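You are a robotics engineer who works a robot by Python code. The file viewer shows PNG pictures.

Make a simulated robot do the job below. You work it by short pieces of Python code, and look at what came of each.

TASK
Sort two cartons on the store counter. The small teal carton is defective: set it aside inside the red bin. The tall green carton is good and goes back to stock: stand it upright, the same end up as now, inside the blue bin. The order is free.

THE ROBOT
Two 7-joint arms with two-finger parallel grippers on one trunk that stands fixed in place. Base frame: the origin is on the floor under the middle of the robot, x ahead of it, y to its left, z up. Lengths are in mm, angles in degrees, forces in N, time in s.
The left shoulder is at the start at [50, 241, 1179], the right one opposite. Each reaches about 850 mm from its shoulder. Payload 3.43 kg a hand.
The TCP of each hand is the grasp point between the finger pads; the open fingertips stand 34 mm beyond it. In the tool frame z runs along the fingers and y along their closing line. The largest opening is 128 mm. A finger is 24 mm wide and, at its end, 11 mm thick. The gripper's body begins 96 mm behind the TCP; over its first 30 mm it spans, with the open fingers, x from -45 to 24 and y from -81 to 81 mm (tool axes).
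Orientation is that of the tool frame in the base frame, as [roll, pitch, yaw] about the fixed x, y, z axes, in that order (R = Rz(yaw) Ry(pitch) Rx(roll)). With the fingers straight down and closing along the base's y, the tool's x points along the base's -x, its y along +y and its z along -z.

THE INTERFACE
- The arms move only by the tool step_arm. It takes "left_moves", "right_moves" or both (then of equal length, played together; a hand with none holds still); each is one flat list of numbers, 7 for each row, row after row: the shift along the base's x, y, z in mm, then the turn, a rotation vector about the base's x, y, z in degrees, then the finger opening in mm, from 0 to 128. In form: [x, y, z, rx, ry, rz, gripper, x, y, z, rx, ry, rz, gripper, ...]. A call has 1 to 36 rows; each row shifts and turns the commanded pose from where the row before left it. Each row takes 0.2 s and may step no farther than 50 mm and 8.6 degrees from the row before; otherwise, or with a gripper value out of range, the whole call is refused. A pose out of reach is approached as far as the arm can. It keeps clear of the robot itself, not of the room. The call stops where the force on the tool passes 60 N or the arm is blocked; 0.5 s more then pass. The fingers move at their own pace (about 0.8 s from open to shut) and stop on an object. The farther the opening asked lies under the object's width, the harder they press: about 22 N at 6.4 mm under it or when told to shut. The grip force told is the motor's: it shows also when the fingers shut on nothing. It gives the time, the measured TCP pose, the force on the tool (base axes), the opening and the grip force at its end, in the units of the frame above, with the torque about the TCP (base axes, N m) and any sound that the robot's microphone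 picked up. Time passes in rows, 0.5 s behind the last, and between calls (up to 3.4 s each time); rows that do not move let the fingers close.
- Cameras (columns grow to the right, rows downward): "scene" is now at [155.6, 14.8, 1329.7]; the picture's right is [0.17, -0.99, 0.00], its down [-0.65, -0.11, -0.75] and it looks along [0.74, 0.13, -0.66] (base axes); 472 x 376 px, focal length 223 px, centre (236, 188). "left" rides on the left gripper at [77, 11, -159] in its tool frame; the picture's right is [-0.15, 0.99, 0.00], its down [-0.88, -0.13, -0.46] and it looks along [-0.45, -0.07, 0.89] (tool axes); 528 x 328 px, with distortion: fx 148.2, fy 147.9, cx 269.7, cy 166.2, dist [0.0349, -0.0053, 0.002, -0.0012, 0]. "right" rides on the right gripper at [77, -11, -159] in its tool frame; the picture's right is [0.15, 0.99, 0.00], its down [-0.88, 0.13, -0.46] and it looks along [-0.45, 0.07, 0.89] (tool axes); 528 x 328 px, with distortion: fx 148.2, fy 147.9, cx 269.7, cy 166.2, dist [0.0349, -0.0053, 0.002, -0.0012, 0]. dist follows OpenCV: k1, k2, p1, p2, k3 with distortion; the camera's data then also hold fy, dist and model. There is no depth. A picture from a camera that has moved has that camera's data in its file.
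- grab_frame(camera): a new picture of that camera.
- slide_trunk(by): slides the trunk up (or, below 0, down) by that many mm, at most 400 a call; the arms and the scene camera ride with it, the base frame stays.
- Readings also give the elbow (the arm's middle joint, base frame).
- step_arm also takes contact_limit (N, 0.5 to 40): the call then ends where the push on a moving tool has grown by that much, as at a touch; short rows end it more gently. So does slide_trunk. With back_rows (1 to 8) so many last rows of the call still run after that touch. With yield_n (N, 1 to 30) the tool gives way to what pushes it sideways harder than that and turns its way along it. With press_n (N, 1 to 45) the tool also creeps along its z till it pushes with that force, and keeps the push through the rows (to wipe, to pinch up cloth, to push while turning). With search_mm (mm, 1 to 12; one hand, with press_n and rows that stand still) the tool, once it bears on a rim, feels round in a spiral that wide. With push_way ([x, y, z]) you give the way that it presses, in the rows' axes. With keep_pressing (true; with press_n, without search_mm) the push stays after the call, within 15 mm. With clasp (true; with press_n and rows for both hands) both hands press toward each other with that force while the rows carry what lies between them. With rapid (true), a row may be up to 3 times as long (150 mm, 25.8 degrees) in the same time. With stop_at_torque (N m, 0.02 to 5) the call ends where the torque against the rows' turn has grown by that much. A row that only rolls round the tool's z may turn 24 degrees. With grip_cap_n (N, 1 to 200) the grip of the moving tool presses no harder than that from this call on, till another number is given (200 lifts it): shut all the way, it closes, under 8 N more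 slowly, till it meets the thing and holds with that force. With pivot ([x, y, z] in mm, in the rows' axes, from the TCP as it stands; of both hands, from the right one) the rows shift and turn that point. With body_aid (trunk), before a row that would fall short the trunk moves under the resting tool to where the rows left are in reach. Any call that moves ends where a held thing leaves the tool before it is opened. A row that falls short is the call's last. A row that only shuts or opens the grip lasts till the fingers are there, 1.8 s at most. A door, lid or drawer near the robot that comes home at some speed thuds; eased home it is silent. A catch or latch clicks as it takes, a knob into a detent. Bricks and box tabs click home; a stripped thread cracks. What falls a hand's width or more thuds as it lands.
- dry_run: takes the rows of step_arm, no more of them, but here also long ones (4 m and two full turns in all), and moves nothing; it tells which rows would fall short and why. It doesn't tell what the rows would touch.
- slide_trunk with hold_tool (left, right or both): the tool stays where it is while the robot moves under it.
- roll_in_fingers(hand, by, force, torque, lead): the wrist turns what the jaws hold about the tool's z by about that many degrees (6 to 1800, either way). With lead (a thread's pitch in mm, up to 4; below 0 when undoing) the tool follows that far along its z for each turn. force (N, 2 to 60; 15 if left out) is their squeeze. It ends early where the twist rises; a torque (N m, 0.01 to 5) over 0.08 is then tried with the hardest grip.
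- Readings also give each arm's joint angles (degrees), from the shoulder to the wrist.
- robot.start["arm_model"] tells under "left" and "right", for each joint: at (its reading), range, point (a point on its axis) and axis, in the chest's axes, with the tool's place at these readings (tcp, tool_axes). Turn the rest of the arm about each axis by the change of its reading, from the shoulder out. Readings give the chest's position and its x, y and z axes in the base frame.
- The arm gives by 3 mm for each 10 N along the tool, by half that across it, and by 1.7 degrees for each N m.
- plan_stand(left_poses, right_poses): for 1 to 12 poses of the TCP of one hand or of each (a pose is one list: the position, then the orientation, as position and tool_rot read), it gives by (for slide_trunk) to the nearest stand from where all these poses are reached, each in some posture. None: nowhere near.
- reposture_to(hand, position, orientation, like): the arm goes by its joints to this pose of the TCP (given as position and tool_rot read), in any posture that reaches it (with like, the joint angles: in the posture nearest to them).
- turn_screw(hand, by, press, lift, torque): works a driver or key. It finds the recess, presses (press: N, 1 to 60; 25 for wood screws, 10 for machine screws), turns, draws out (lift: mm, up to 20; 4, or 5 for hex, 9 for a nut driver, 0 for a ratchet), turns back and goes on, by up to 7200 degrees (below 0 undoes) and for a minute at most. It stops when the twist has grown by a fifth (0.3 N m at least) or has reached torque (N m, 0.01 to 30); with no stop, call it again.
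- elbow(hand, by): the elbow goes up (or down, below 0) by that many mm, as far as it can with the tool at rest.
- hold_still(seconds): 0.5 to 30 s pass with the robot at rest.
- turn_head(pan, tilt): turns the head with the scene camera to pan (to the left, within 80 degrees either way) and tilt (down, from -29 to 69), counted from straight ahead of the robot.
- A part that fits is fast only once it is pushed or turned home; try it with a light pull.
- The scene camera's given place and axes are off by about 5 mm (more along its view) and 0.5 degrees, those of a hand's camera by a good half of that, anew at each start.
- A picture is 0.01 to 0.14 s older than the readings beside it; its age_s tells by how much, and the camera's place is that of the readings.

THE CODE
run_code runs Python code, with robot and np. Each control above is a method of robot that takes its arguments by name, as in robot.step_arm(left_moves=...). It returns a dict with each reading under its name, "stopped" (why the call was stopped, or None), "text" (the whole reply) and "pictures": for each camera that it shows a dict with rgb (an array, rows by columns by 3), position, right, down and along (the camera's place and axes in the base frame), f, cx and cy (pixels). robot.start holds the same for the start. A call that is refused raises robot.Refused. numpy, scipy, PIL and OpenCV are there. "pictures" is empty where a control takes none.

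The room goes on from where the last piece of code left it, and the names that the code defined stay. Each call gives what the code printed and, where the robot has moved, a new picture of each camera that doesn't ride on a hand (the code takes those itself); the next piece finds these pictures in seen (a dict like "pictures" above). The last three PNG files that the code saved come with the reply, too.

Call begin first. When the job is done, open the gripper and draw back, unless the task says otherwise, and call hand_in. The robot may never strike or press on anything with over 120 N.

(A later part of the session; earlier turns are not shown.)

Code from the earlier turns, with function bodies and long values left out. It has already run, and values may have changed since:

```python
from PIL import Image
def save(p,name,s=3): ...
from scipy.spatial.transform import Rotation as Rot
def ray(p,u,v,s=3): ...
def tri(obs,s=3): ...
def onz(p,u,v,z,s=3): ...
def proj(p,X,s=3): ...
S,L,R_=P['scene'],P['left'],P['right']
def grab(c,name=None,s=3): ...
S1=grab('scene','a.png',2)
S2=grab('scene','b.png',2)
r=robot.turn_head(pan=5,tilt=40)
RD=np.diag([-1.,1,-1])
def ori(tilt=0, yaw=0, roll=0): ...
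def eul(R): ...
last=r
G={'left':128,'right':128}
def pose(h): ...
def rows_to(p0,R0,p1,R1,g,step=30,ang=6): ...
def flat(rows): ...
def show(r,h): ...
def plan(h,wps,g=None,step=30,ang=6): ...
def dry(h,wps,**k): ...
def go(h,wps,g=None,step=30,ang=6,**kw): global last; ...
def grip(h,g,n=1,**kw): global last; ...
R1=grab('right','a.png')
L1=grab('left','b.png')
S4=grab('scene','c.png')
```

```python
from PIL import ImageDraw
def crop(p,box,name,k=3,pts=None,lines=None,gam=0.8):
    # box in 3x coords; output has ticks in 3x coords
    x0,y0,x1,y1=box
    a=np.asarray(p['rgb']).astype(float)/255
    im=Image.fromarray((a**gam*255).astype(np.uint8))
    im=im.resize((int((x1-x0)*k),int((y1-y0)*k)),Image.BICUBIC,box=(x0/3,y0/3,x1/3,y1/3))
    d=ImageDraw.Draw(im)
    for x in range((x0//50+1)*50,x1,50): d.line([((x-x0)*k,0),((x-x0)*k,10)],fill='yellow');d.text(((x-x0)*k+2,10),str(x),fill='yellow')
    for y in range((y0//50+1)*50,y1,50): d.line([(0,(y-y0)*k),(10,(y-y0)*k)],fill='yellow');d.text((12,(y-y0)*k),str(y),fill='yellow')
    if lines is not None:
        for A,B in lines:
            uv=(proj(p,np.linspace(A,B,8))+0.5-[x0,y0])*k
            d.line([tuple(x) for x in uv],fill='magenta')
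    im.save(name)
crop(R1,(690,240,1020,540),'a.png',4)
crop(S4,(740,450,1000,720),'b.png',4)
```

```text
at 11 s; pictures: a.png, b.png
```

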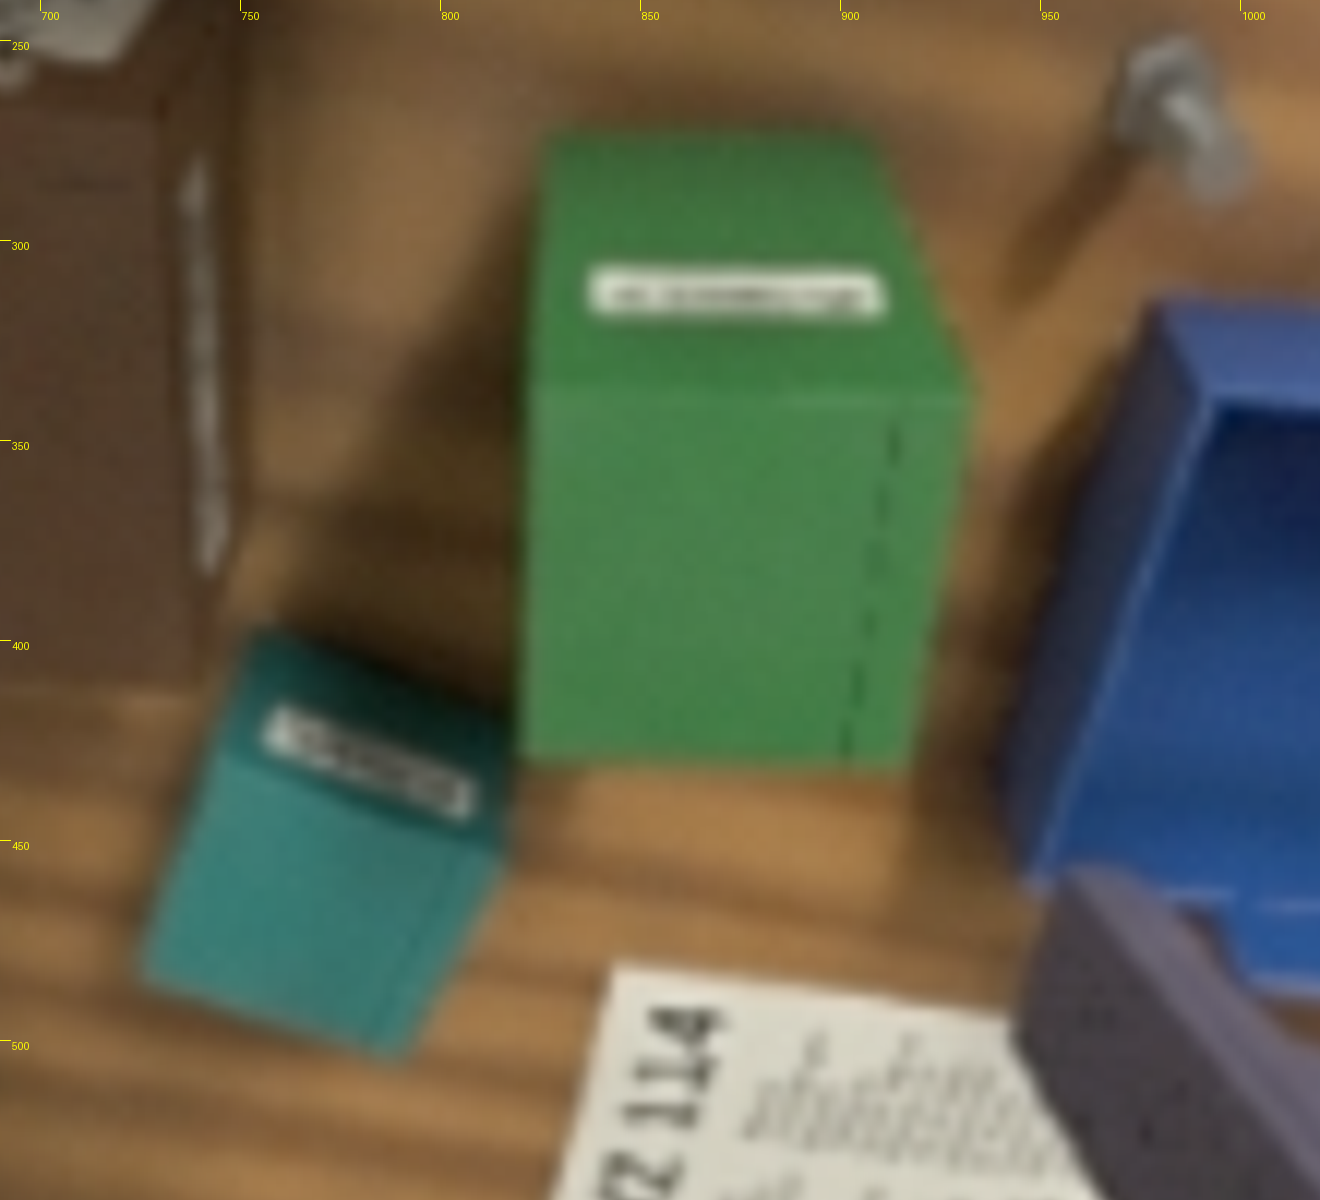

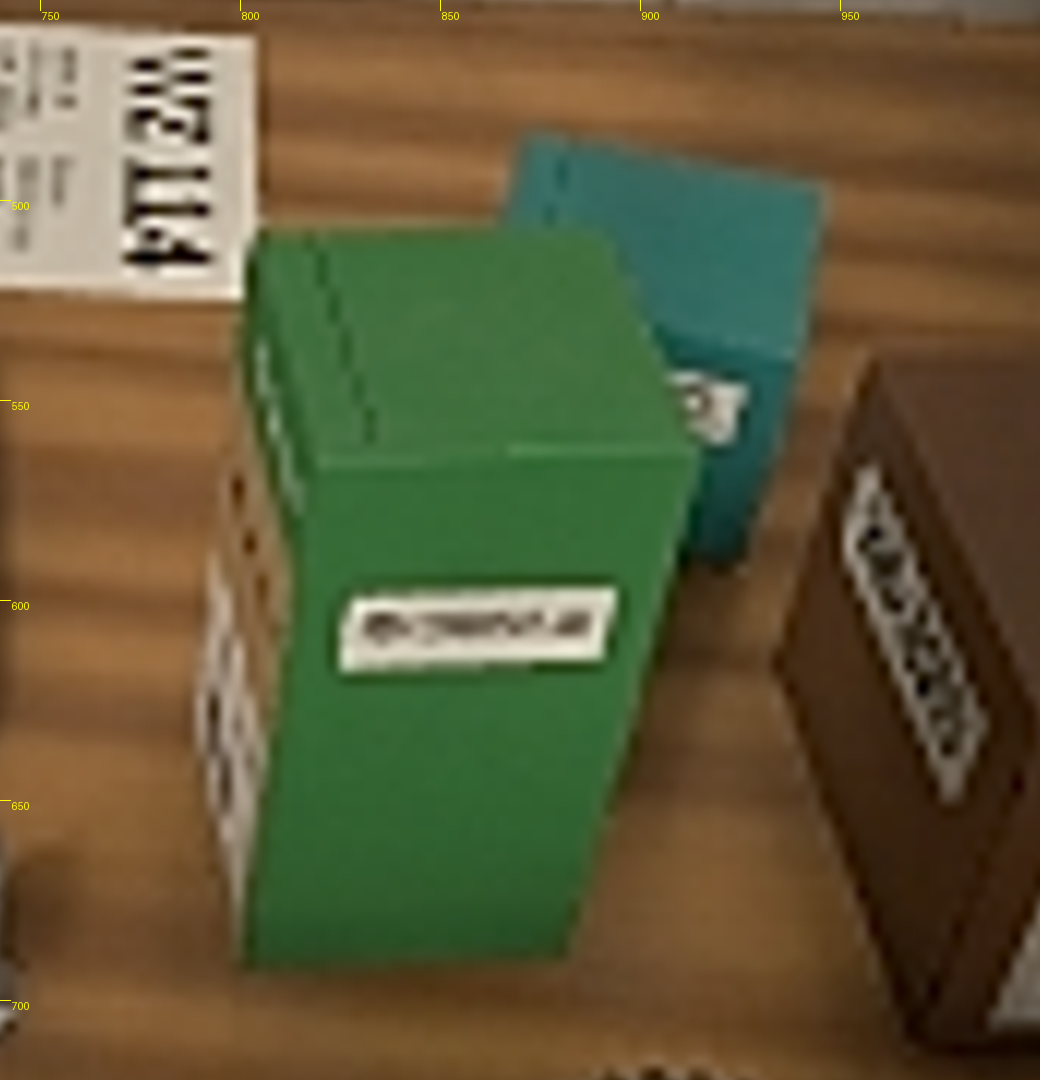

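```python
def cR(x,y): return (R1,690+x/4-.5,240+y/4-.5)
def cS(x,y): return (S4,740+x/4-.5,450+y/4-.5)
print('green top FL',tri([cR(978,398),cS(318,465)]))
print('green top FR',tri([cR(527,398),cS(700,450)]))
print('green top BR',tri([cR(518,765),cS(600,228)]))
print('green top BL',tri([cR(908,770),cS(255,232)]))
print('green bot FL',tri([cR(872,132),cS(245,968)]))
print('green bot FR',tri([cR(548,132),cS(568,958)]))
print('teal top FR',tri([cR(218,757),cS(797,358)]))
print('teal top BR',tri([cR(135,978),cS(830,187)]))
print('teal top BL',tri([cR(400,1065),cS(525,133)]))
print('teal bot FR',tri([cR(255,622),cS(738,568)]))
print('paper FR',tri([cR(612,962),cS(243,300),(L1,257,390)]))
print('paper BR',tri([(R1,825,557),cS(255,37),(L1,335,491)]))
print('blue top FL',tri([(R1,1246,373),(S4,488,589),(L1,447,221)]))
print('blue top BL',tri([(R1,1148,497),(S4,525,500),(L1,518,398)]))
print('blue bot FL',tri([(R1,1186,331),(S4,504,659),(L1,503,183)]))
print('blue bot FR',tri([(R1,978,315),(S4,719,663),(L1,180,131)]))
print('blue low FR',tri([(R1,994,339),(S4,721,623),(L1,114,146)]))
print('blue low BR',tri([(R1,947,461),(S4,721,530),(L1,272,351)]))
print('blue step B',tri([(R1,1001,486),(S4,672,503),(L1,314,379)]))
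print('red top F',tri([(S4,160,583),(L1,875,277)]))
print('red top L',tri([(S4,97,526),(L1,973,381)]))
print('red step L',tri([(S4,257,464),(L1,853,472),(R1,1399,565)]))
print('red bot F',tri([(S4,204,653),(L1,862,235),(R1,1496,353)]))
print('red bot R',tri([(S4,393,549),(L1,724,384),(R1,1245,472)]))
print('red low R',tri([(S4,380,515),(L1,724,413)]))
print('red low B',tri([(S4,313,472),(L1,818,477),(R1,1316,557)]))
print('brown top BL',tri([(S4,958,539),(R1,738,413)]))
print('brown top FL',tri([(S4,1003,632),(R1,731,266)]))
```

```text
green top FL (array([ 555.7,  -41.7, 1000.2]), [0.2, 0.2])
green top FR (array([ 569.6, -117.3,  997.3]), [0.8, 0.8])
green top BR (array([ 646.2, -107.1,  995.8]), [0.6, 0.6])
green top BL (array([ 629.7,  -31.1, 1002.1]), [0.1, 0.1])
green bot FL (array([554.7, -41.6, 850.6]), [0.6, 0.6])
green bot FR (array([ 566.9, -116.1,  847.3]), [0.6, 0.6])
teal top FR (array([ 709.4, -177.7,  915.8]), [1.1, 1.1])
teal top BR (array([ 788.6, -199.2,  916. ]), [0.1, 0.1])
teal top BL (array([ 811.7, -119.3,  913.7]), [0.5, 0.5])
teal bot FR (array([ 710. , -177.9,  843.5]), [1.1, 1.1])
paper FR (array([805.9, -50.6, 858.7]), [4.5, 7.3, 4.9])
paper BR (array([954.2, -52.4, 861.3]), [1.7, 4.7, 3.0])
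blue top FL (array([565.9, 230.1, 949.3]), [2.0, 4.6, 5.5])
blue top BL (array([699.3, 239.1, 950. ]), [1.0, 4.5, 4.6])
blue bot FL (array([563.6, 231.3, 863.5]), [1.7, 5.7, 5.3])
blue bot FR (array([577.2,  32.5, 863.9]), [0.5, 5.3, 5.1])
blue low FR (array([578.7,  33.9, 913.7]), [1.4, 3.7, 3.0])
blue low BR (array([714.3,  42.1, 914. ]), [0.7, 4.2, 4.1])
blue step B (array([711.2,  91.6, 947.8]), [1.1, 4.8, 3.9])
red top F (array([544.7, 510.6, 952.1]), [3.8, 3.8])
red top L (array([610.6, 621.5, 956.1]), [3.4, 3.4])
red step L (array([739.9, 549.3, 950.1]), [3.9, 2.4, 1.8])
red bot F (array([541.5, 511.4, 866.8]), [4.1, 4.4, 1.1])
red bot R (array([705.6, 405.5, 868.1]), [3.5, 5.3, 2.7])
red low R (array([712.1, 409.7, 911.9]), [4.7, 4.7])
red low B (array([780.1, 522.4, 915.6]), [3.3, 5.5, 2.5])
brown top BL (array([ 671.7, -181.4,  945.9]), [0.1, 0.1])
brown top FL (array([ 544.9, -189.8,  952.2]), [0.5, 0.5])
at 11 s; pictures: none, as the robot has not moved
```

```python
o,d=ray(S1,500,400,2); print('wall corner',o+d*(1000-o[0])/d[0])
print('wall/floor',onz(R_,560,300,0),onz(R_,535,60,0),onz(S,1190,1020,0))
print('shelf corner',tri([(R_,472,236),(L,181,407),(S1,628*1.5,648*1.5)]))
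print('cabinet corner',tri([(S4,777,135),(S2,508*1.5,482*1.5),(S,852,115)]))
print(robot.plan_stand(left_poses=[[600,-74,965]+eul(ori(25,9)),[600,-74,1090]+eul(ori(25,9)),[638,145,1090]+eul(ori(25,4)),[638,145,965]+eul(ori(25,4))])['text'])
for t in (25,30,35,40,45):
    print(t,robot.plan_stand(right_poses=[[760,-148,905]+eul(ori(t,-15)),[750,-148,1000]+eul(ori(t,-15))])['text'])
for t in (20,25,30,35):
    print(t,robot.plan_stand(left_poses=[[655,520,908]+eul(ori(t,59)),[655,520,1030]+eul(ori(t,59))])['text'])
```

```text
wall corner [1000.         -741.84829179  774.77393908]
wall/floor [ 464.6 -740.8    0. ] [ -23.  -734.9    0. ] [ 635. -732.    0.]
shelf corner (array([ 309.9, -374.7,  883.6]), [1.6, 0.9, 1.5])
cabinet corner (array([ 785.5,   11.2, 1251. ]), [2.2, 2.7, 0.5])
by: None
25 by: None
30 by: None
35 by: None
40 by: -100.0
45 by: 0.0
20 by: None
25 by: None
30 by: 0.0
35 by: 0.0
at 11 s; pictures: scene
```

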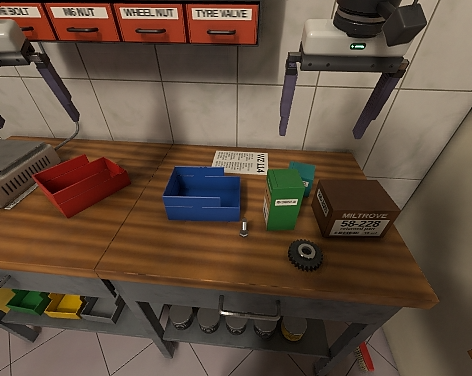

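```python
def ps(h,L_): 
    return robot.plan_stand(**{h+'_poses':[list(map(float,p))+[float(a) for a in eul(R)] for p,R in L_]})['text']
for t in (20,25,30,35,40):
    print(t,'L pick',ps('left',[([600,-74,965],ori(t,9)),([600,-74,1080],ori(t,9))]),'L place',ps('left',[([638,145,965],ori(t,4)),([638,145,1080],ori(t,4))]),
     'R pick',ps('right',[([600,-74,965],ori(t,9)),([600,-74,1080],ori(t,9))]),'R place',ps('right',[([635,120,965],ori(t,4)),([635,120,1080],ori(t,4))]),'R place20',ps('right',[([635,120,965],ori(t,20)),([635,120,1080],ori(t,20))]))
```

```text
20 L pick by: None L place by: 0.0 R pick by: 0.0 R place by: None R place20 by: None
25 L pick by: None L place by: 0.0 R pick by: 0.0 R place by: None R place20 by: None
30 L pick by: None L place by: 0.0 R pick by: 0.0 R place by: None R place20 by: None
35 L pick by: None L place by: 0.0 R pick by: 0.0 R place by: 0.0 R place20 by: 0.0
40 L pick by: 0.0 L place by: 0.0 R pick by: 0.0 R place by: 0.0 R place20 by: 0.0
at 11 s; pictures: scene
```

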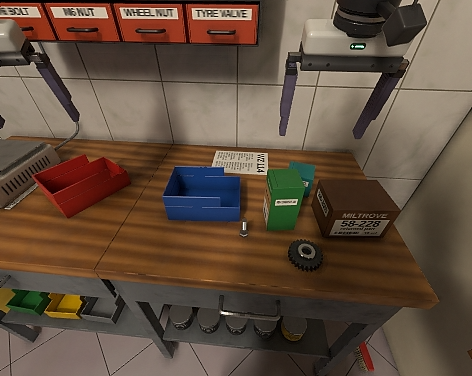

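```python
Rg=ori(40,9); Cg=np.array([600,-74,955.])
pre=Cg-150*Rg[:,2]
print(pre)
dry('right',[(pre,Rg),(Cg,Rg),(Cg+[0,0,125],Rg),([637,125,1080],ori(40,6)),([637,125,955],ori(40,6))],step=45)
go('right',[(pre,Rg)])
R2=grab('right','a.png');S5=grab('scene','b.png')
```

```text
[ 504.76892587  -89.08312038 1069.90666647]
20 every row is in reach
right stop: None pos [505.1, -88.8, 1069.5] rot [179.6, 40.1, -171.4] F [-0.2, 0.9, 0.2] T [0.03, 0.0, 0.01] w 127.9 gf 0.1 
   q [112.3, 35.6, -100.2, 120.4, -112.6, 74.4, -98.6] elb [294.8, -406.7, 1276.6] chest [1.0, -0.1, 1178.6]
   >> right joints allow a turn about the tool's z of: [300.0, -80.0]
at 12 s; pictures: scene, a.png, b.png
```

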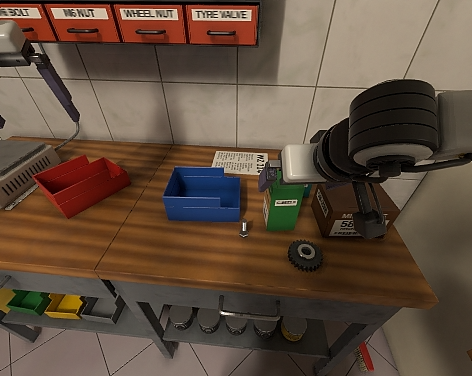

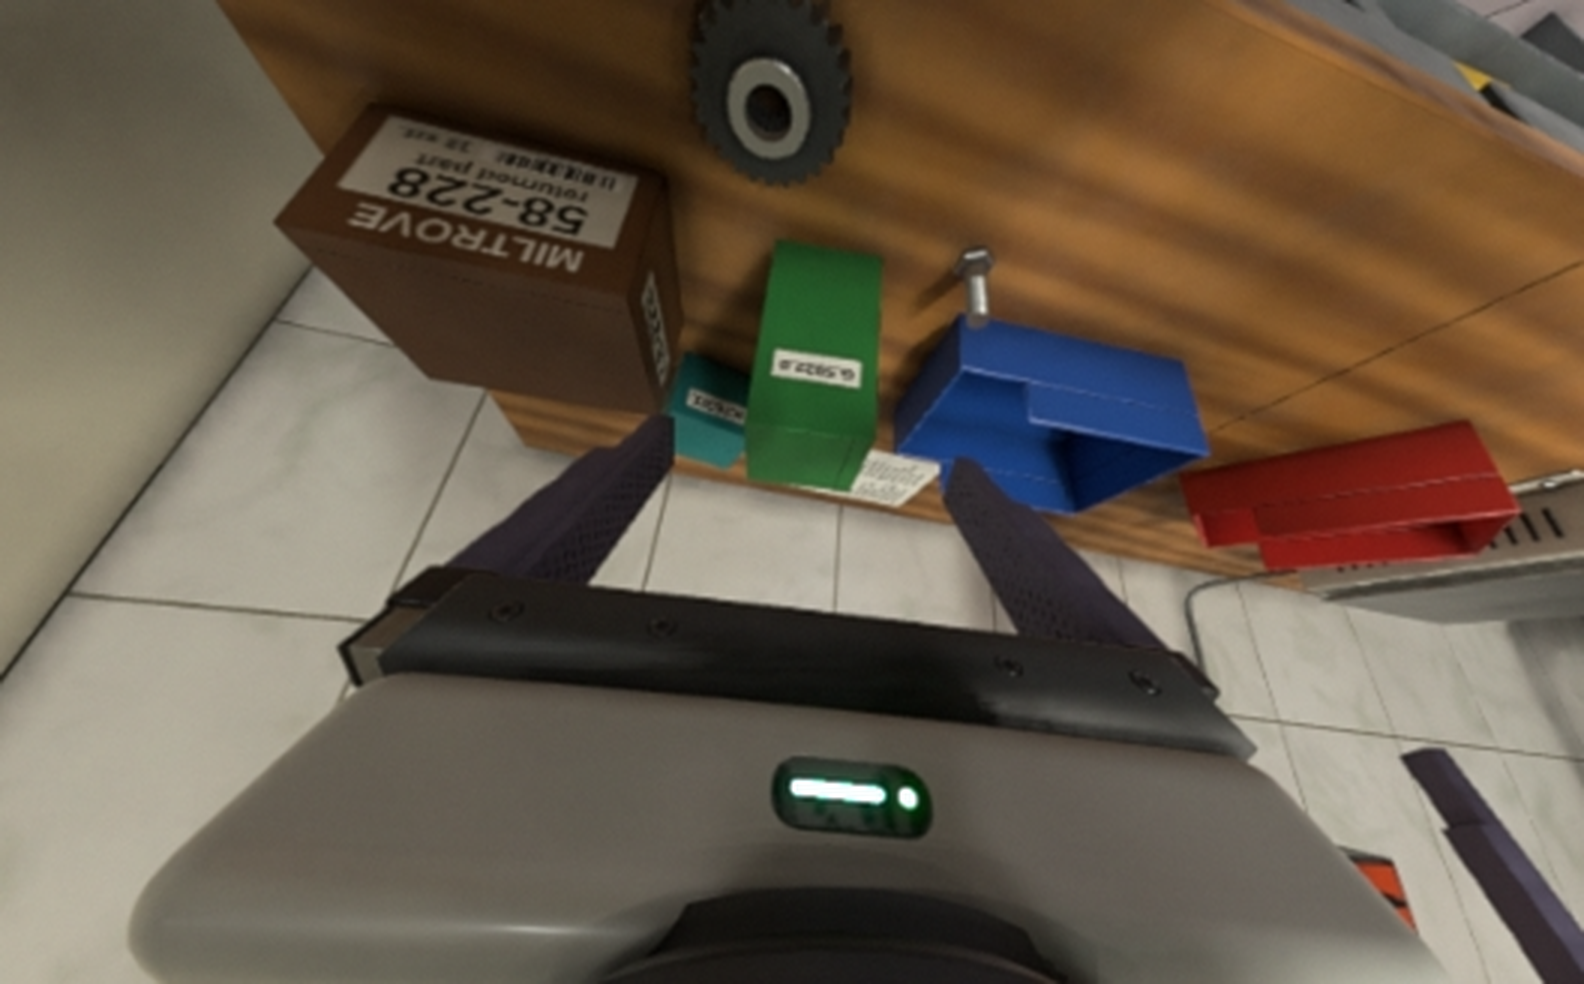

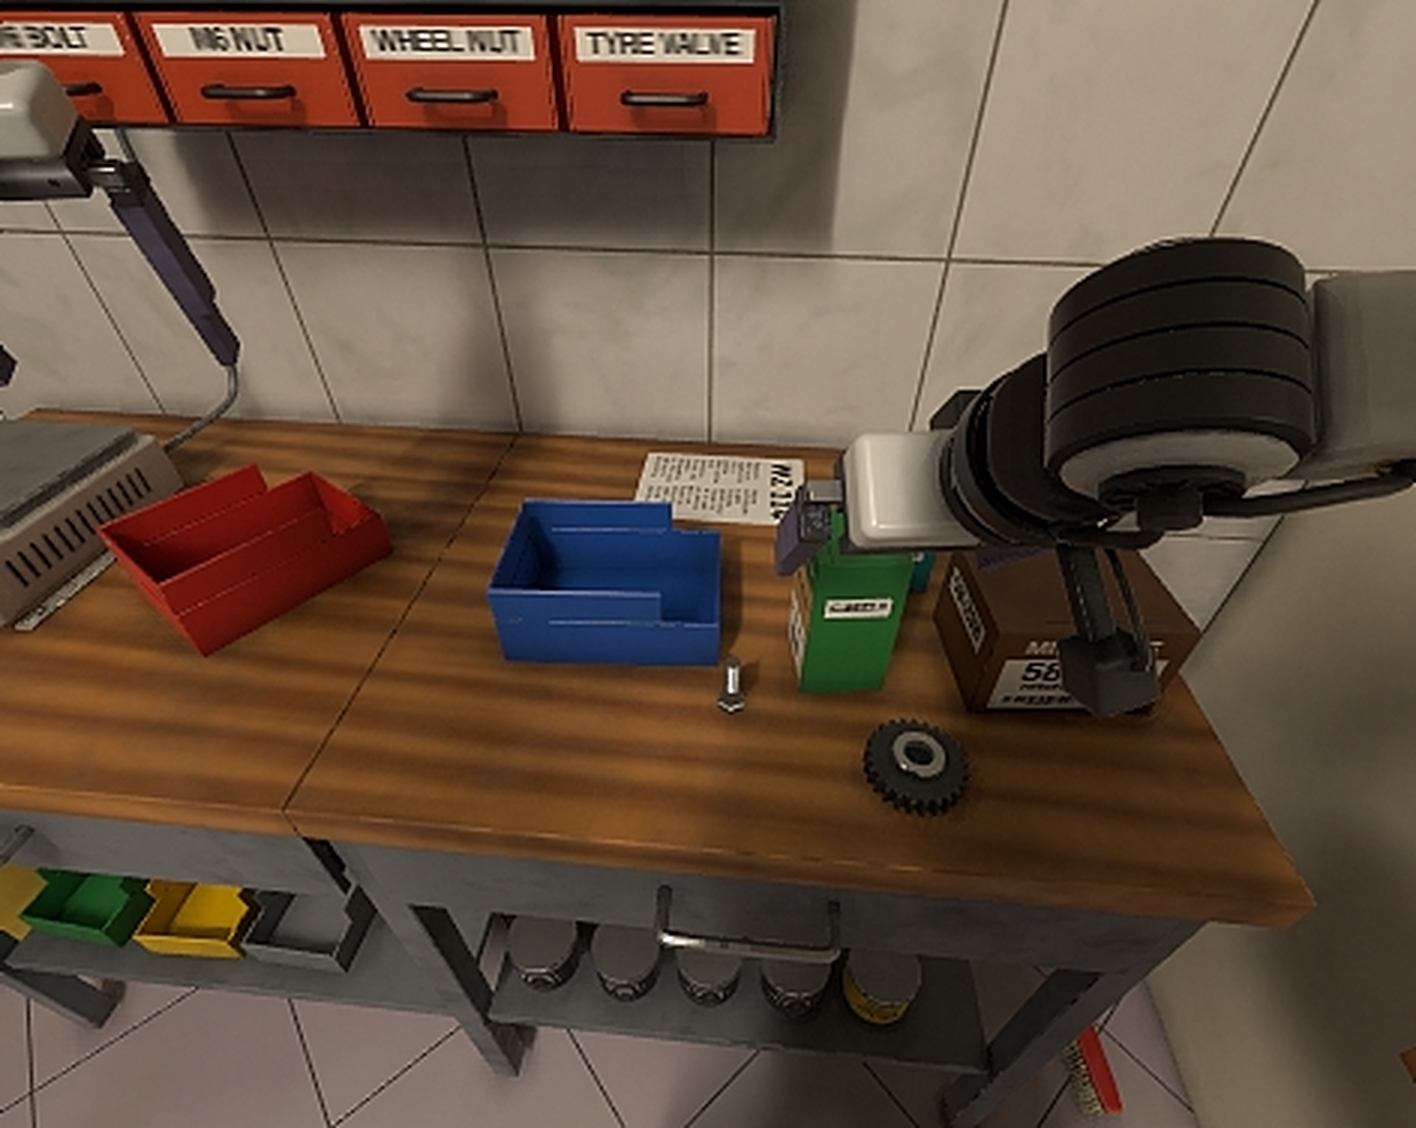

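```python
from scipy.optimize import least_squares
def corner(b,sx,sy,top):
    cx,cy,yaw,a,w,z0,z1=b
    c,s=np.cos(np.radians(yaw)),np.sin(np.radians(yaw))
    return np.array([cx+c*sx*a/2-s*sy*w/2,cy+s*sx*a/2+c*sy*w/2,z1 if top else z0])
def edges(b):
    E=[];q=[(-1,-1),(1,-1),(1,1),(-1,1)]
    for i in range(4):
        E+=[(corner(b,*q[i],t),corner(b,*q[(i+1)%4],t)) for t in (0,1)]+[(corner(b,*q[i],0),corner(b,*q[i],1))]
    return E
def fitbox(b0,obs,fix=None):
    def f(b):
        e=np.concatenate([proj(p,corner(b,*k))[0]-[u,v] for k,(p,u,v) in obs])
        if fix: e=np.concatenate([e,[(b[i]-v)*10 for i,v in fix.items()]])
        return e
    s=least_squares(f,b0); print(s.x.round(1),'rms',np.sqrt(np.mean(s.fun**2)).round(2)); return s.x
obsG=[((-1,1,1),cR(978,398)),((-1,-1,1),cR(527,398)),((1,-1,1),cR(518,765)),((1,1,1),cR(908,770)),((-1,1,0),cR(872,132)),((-1,-1,0),cR(548,132)),
((-1,1,1),(R2,876,436)),((-1,-1,1),(R2,746,424)),((1,-1,1),(R2,748,479)),((1,1,1),(R2,850,490)),((-1,1,0),(R2,882,257)),((-1,-1,0),(R2,777,239))]
bG=fitbox([600,-74,9,77,77,855,1000],obsG)
crop(R2,(620,200,1000,540),'a.png',3,lines=edges(bG))
crop(S4,(740,450,1000,720),'b.png',3,lines=edges(bG))
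```

```text
[ 595.9  -75.     8.8   74.7   74.8  858.1 1006.6] rms 1.24
at 12 s; pictures: a.png, b.png
```

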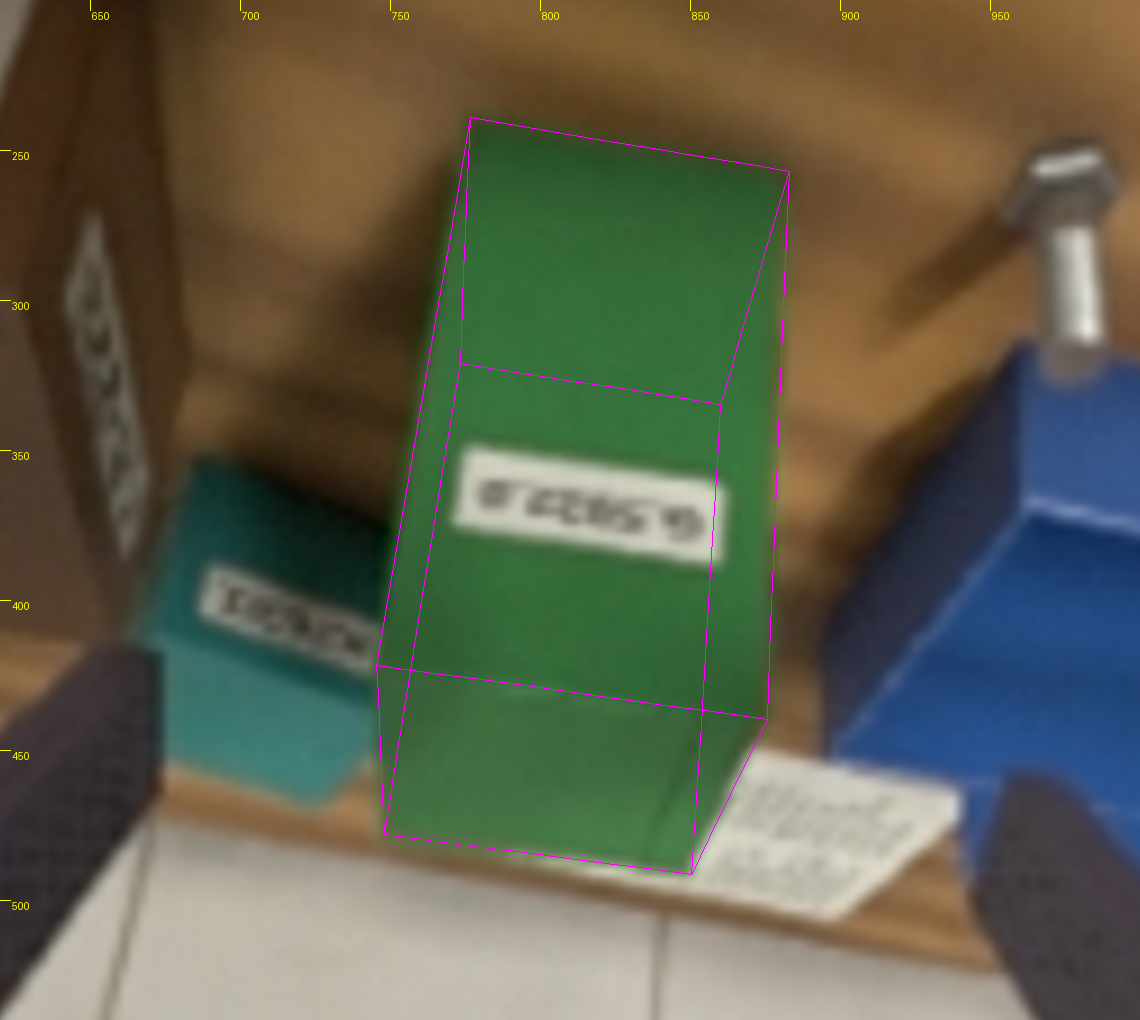

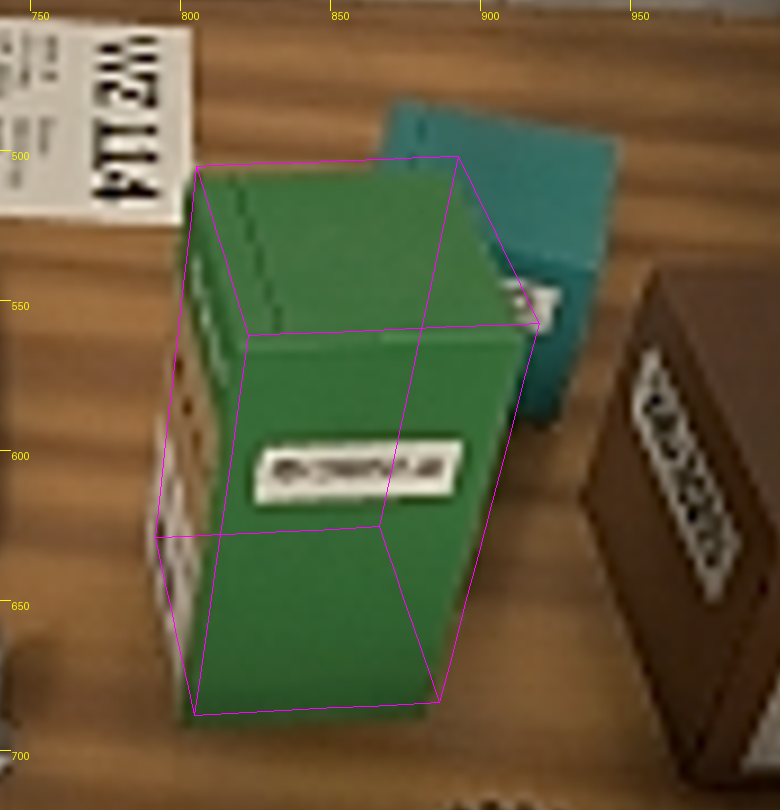

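```python
Cg=np.array([596,-74.5,958.])
go('right',[(Cg-110*Rg[:,2],Rg)])
go('right',[(Cg,Rg)],step=15,contact_limit=5)
R3=grab('right','a.png');
```

```text
right stop: None pos [523.3, -84.7, 1040.1] rot [179.8, 39.9, -171.3] F [-0.1, 0.1, -0.5] T [0.03, -0.01, -0.03] w 127.9 gf 0.0 
   q [108.5, 34.2, -102.4, 117.1, -116.9, 71.6, -98.9] elb [305.2, -397.5, 1261.5] chest [1.0, -0.1, 1178.6]
   >> right joints allow a turn about the tool's z of: [310.0, -80.0]
right stop: None pos [599.3, -72.8, 959.7] rot [-179.6, 39.8, -170.9] F [0.3, 0.1, -0.2] T [0.01, -0.02, -0.02] w 127.9 gf 0.0 
   q [98.4, 26.4, -107.8, 98.9, -124.9, 60.8, -102.5] elb [335.5, -362.5, 1216.2] chest [1.1, -0.1, 1178.4]
   >> right joints allow a turn about the tool's z of: [320.0, -90.0]
at 18 s; pictures: scene, a.png
```

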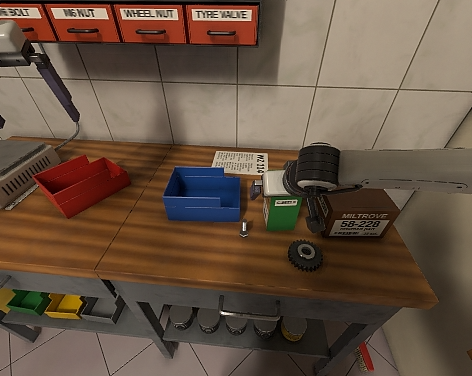

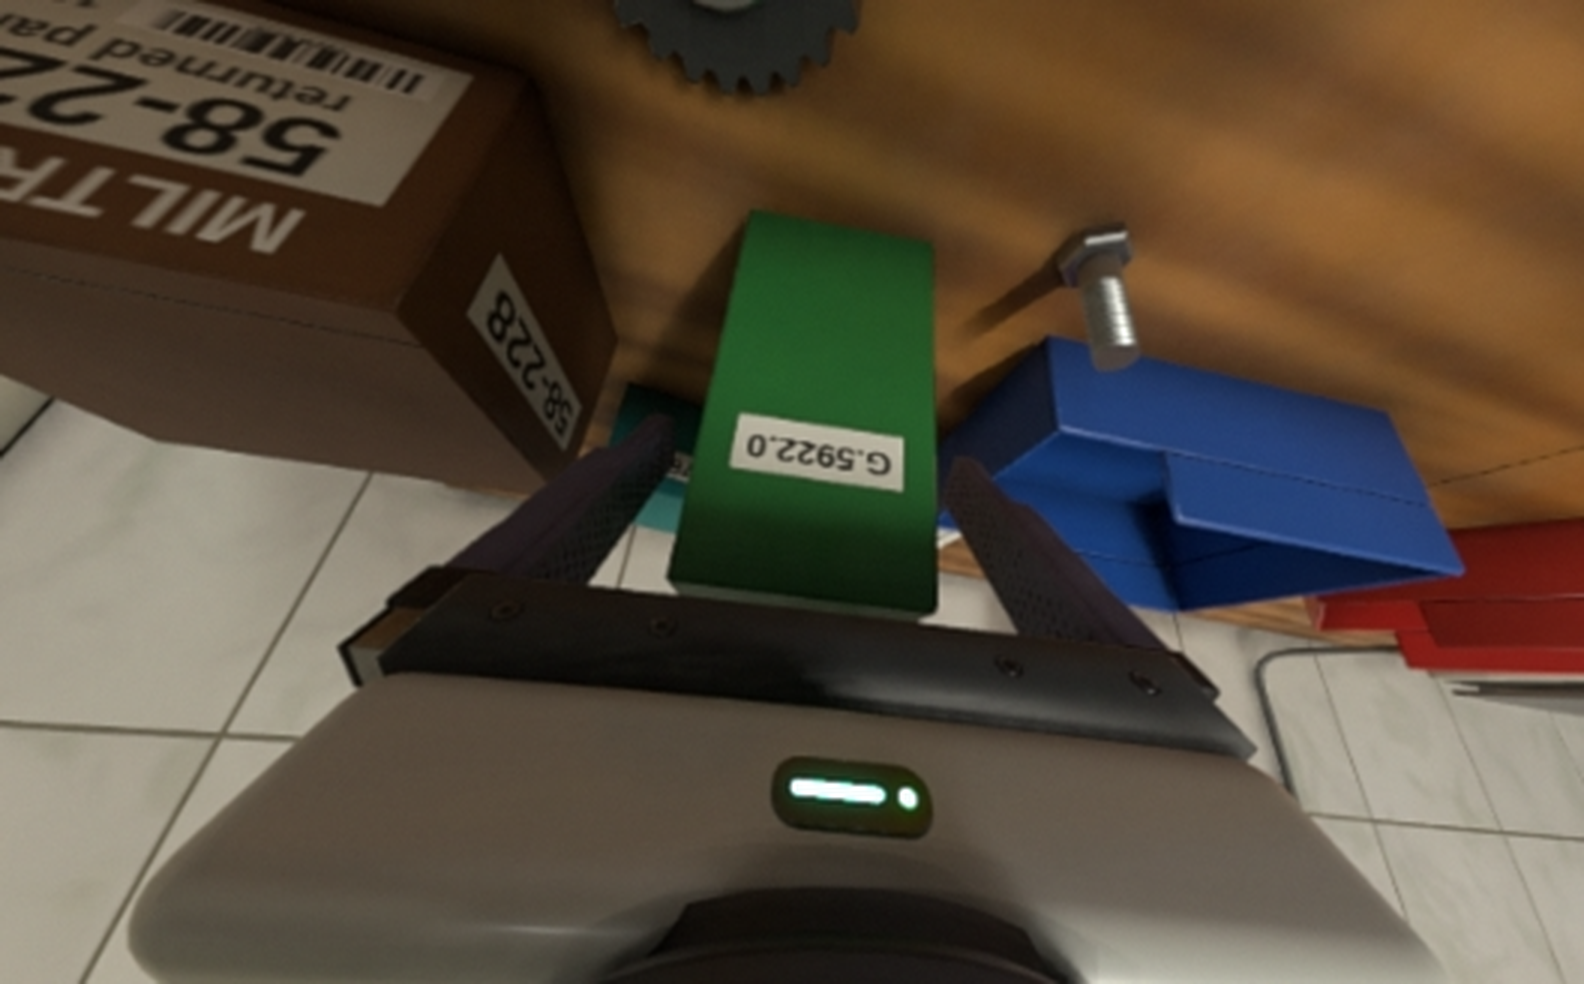

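```python
go('right',[(Cg,Rg)])
grip('right',90,2)
grip('right',0,3,grip_cap_n=16)
pG,RG=pose('right')
R4=grab('right','a.png')
```

```text
right stop: None pos [595.1, -75.2, 957.2] rot [179.8, 40.3, -170.8] F [0.3, 0.1, -0.4] T [0.0, 0.0, 0.01] w 127.9 gf 0.0 
   q [98.1, 27.6, -108.0, 100.5, -126.3, 60.3, -101.6] elb [333.2, -366.8, 1213.1] chest [1.0, -0.1, 1178.4]
   >> right joints allow a turn about the tool's z of: [320.0, -90.0]
right stop: None pos [595.1, -75.1, 957.2] rot [179.8, 40.3, -170.8] F [0.4, 0.0, 0.7] T [-0.03, 0.03, 0.01] w 90.0 gf 0.1 
   q [98.1, 27.6, -108.0, 100.5, -126.3, 60.3, -101.6] elb [333.2, -366.8, 1213.1] chest [1.0, -0.1, 1178.4]
   >> right joints allow a turn about the tool's z of: [320.0, -90.0]
right stop: None pos [595.2, -75.1, 957.4] rot [179.9, 40.3, -170.7] F [-0.8, -1.0, 0.1] T [0.0, 0.03, 0.0] w 74.8 gf 12.9 
   q [98.2, 27.5, -108.1, 100.6, -126.4, 60.4, -101.5] elb [333.2, -366.8, 1213.1] chest [1.0, -0.1, 1178.4]
   >> right joints allow a turn about the tool's z of: [320.0, -90.0]
at 22 s; pictures: scene, a.png
```

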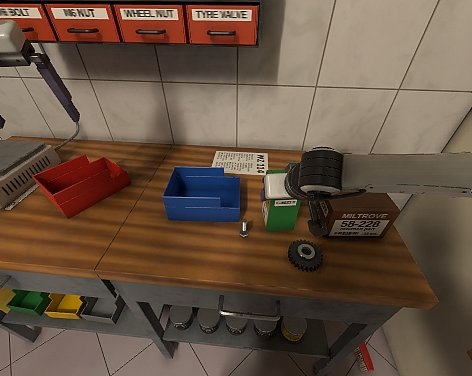

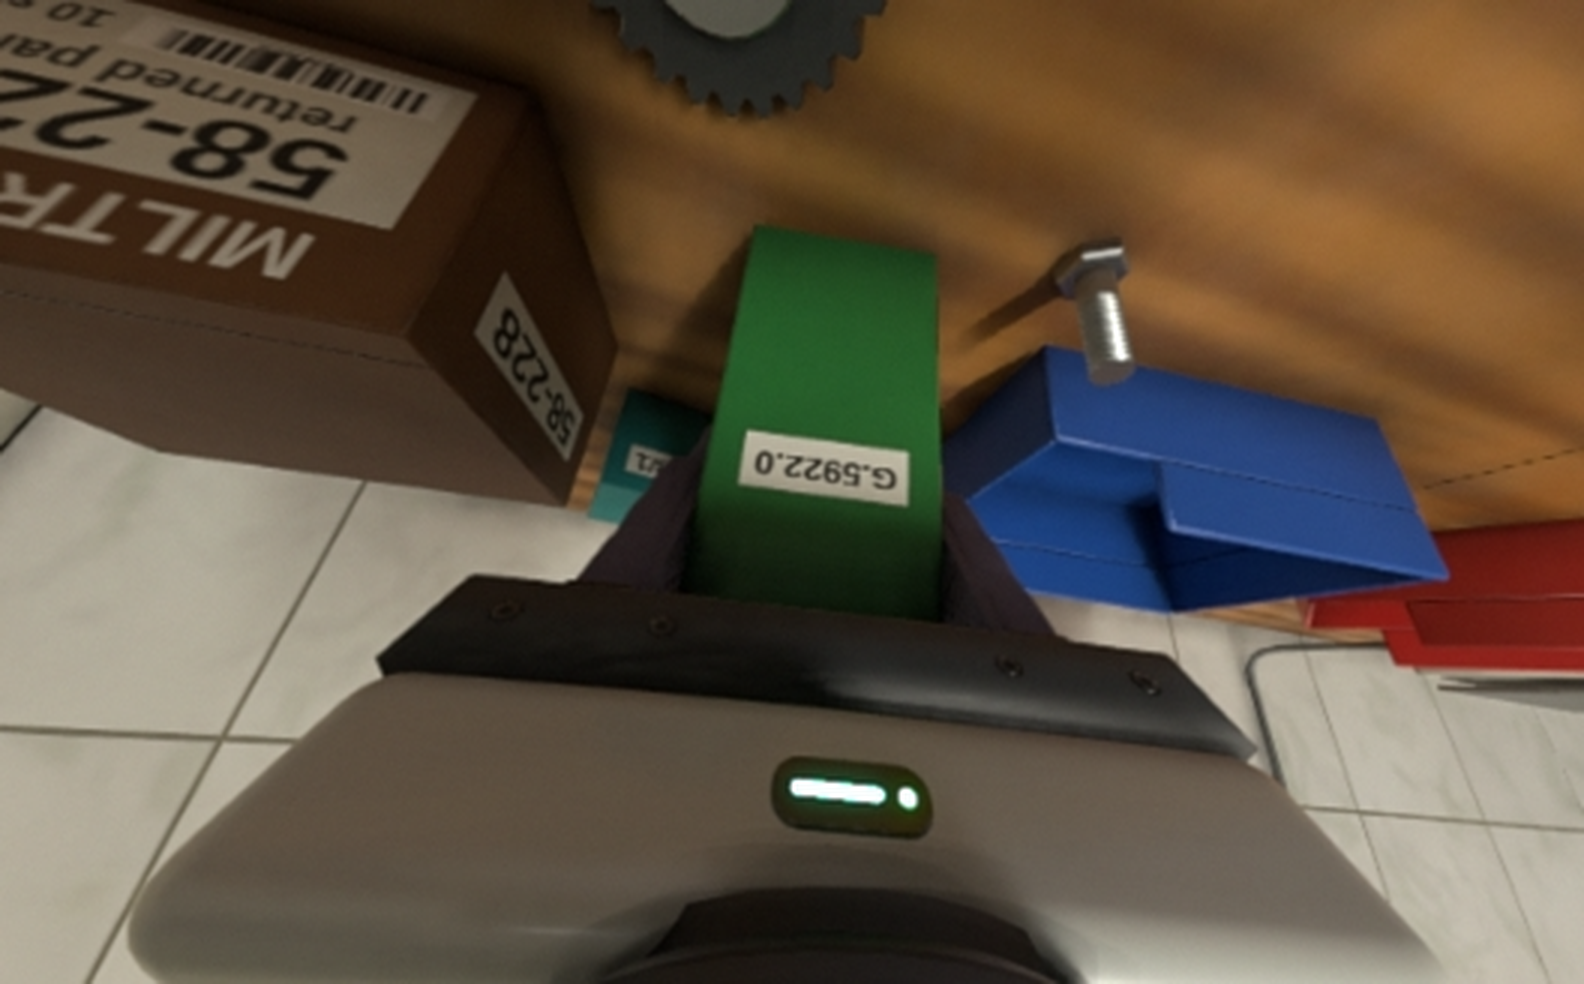

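```python
go('right',[(pG+[0,0,20],RG)],step=7)
last=robot.hold_still(seconds=1); show(last,'right')
R5=grab('right','a.png')
obsB=[((-1,1,1),(R1,1246,373)),((1,1,1),(R1,1148,497)),((-1,1,0),(R1,1186,331)),((-1,-1,0),(R1,978,315)),
((-1,1,1),(R2,1208,454)),((1,1,1),(R2,1075,513)),((-1,1,0),(R2,1184,362)),((-1,-1,0),(R2,961,315)),
((-1,1,1),(R4,1447,578)),((1,1,1),(R4,1171,611)),((-1,1,0),(R4,1376,419)),((-1,-1,0),(R4,1044,346))]
bB=fitbox([638,135,4,135,200,858,950],obsB)
crop(R1,(900,280,1300,540),'b.png',3,lines=edges(bB))
```

```text
right stop: None pos [595.0, -76.0, 978.5] rot [179.9, 40.3, -170.8] F [0.0, 0.0, -1.8] T [0.0, -0.02, -0.02] w 74.8 gf 13.6 
   q [100.3, 28.1, -106.8, 101.1, -123.5, 61.6, -103.3] elb [328.3, -371.5, 1225.3] chest [1.2, -0.1, 1178.4]
   >> right joints allow a turn about the tool's z of: [320.0, -90.0]
right stop: None pos [595.2, -76.1, 979.0] rot [179.9, 40.3, -170.7] F [0.2, 0.1, -1.3] T [0.0, -0.01, 0.01] w 74.8 gf 13.1 
   q [100.3, 28.1, -106.8, 101.1, -123.5, 61.6, -103.3] elb [328.3, -371.5, 1225.3] chest [1.1, -0.1, 1178.4]
[638.3 135.4   4.1 136.7 197.3 862.1 948.7] rms 1.32
at 24 s; pictures: scene, a.png, b.png
```

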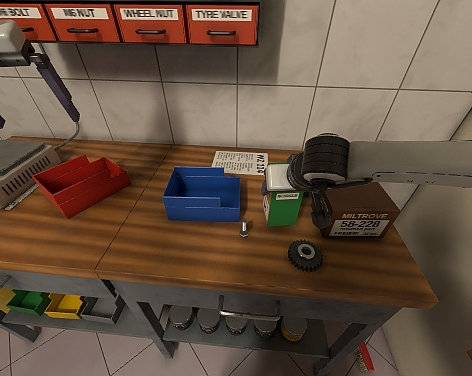

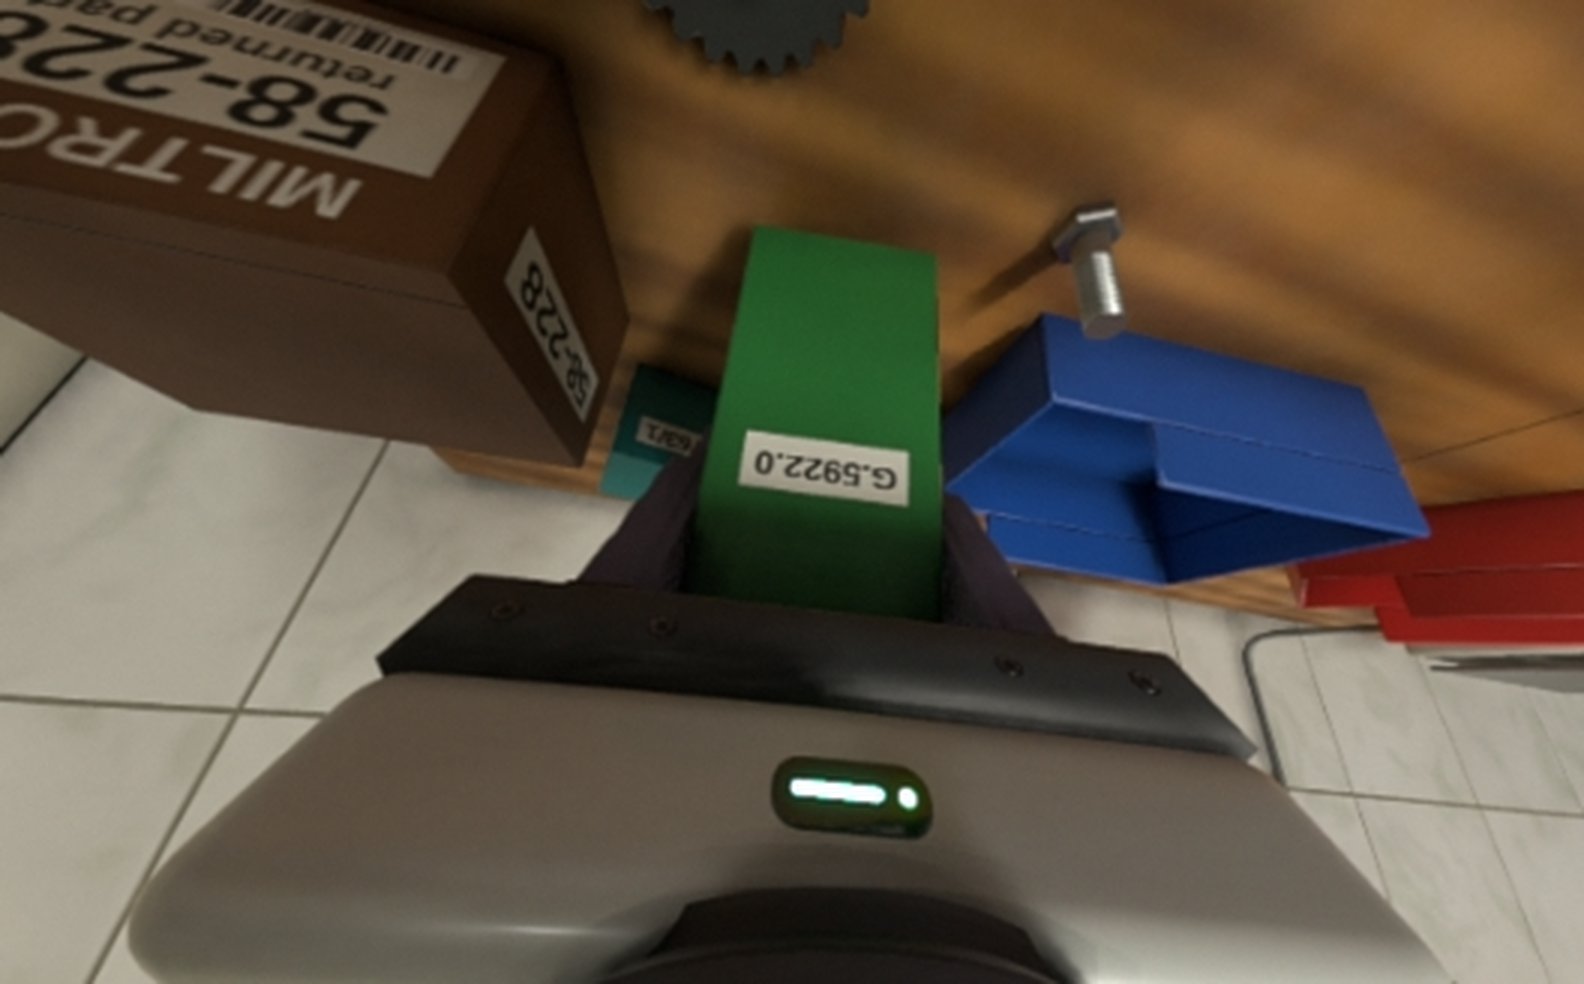

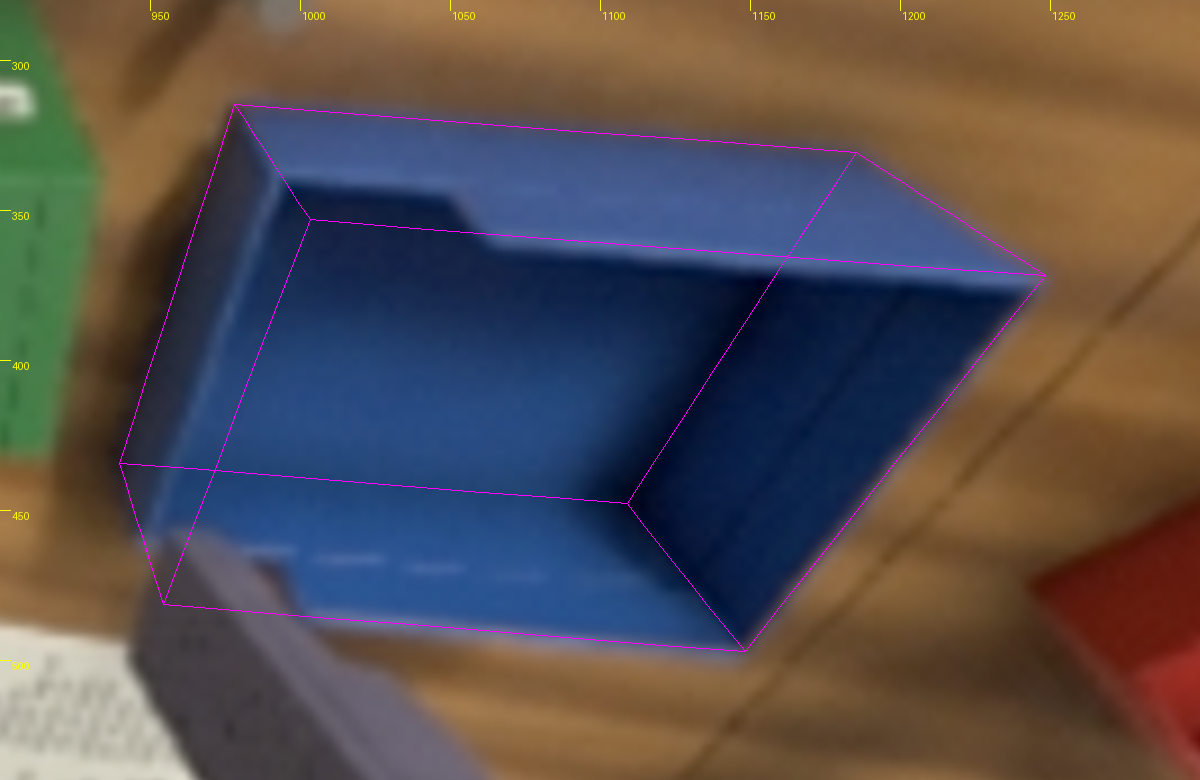

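```python
RB=Rot.from_euler('z',-4,degrees=True).as_matrix()@RG
W=[(pG+[0,0,125],RG),([637,130,1082],RB)]
dry('right',W+[([637,130,958],RB)],step=25)
go('right',W,step=20)
R6=grab('right','a.png');L2=grab('left','b.png')
```

```text
19 every row is in reach
right stop: stopped in row 11 (right hand): the held thing left the tool; the commanded pose is now the measured one pos [605.1, -21.2, 1082.8] rot [179.9, 40.5, -171.8] F [-0.5, 0.6, 0.0] T [-0.04, -0.01, 0.0] w 61.9 gf 0.1 
   q [108.7, 18.3, -99.2, 90.6, -110.0, 69.7, -109.9] elb [334.8, -322.4, 1274.5] chest [1.0, 0.2, 1178.5]
   >> right joints allow a turn about the tool's z of: [320.0, -60.0]
   >> heard: thud
   >> stopped in row 11 (right hand): the held thing left the tool; the commanded pose is now the measured one
at 27 s; pictures: scene, a.png, b.png
```

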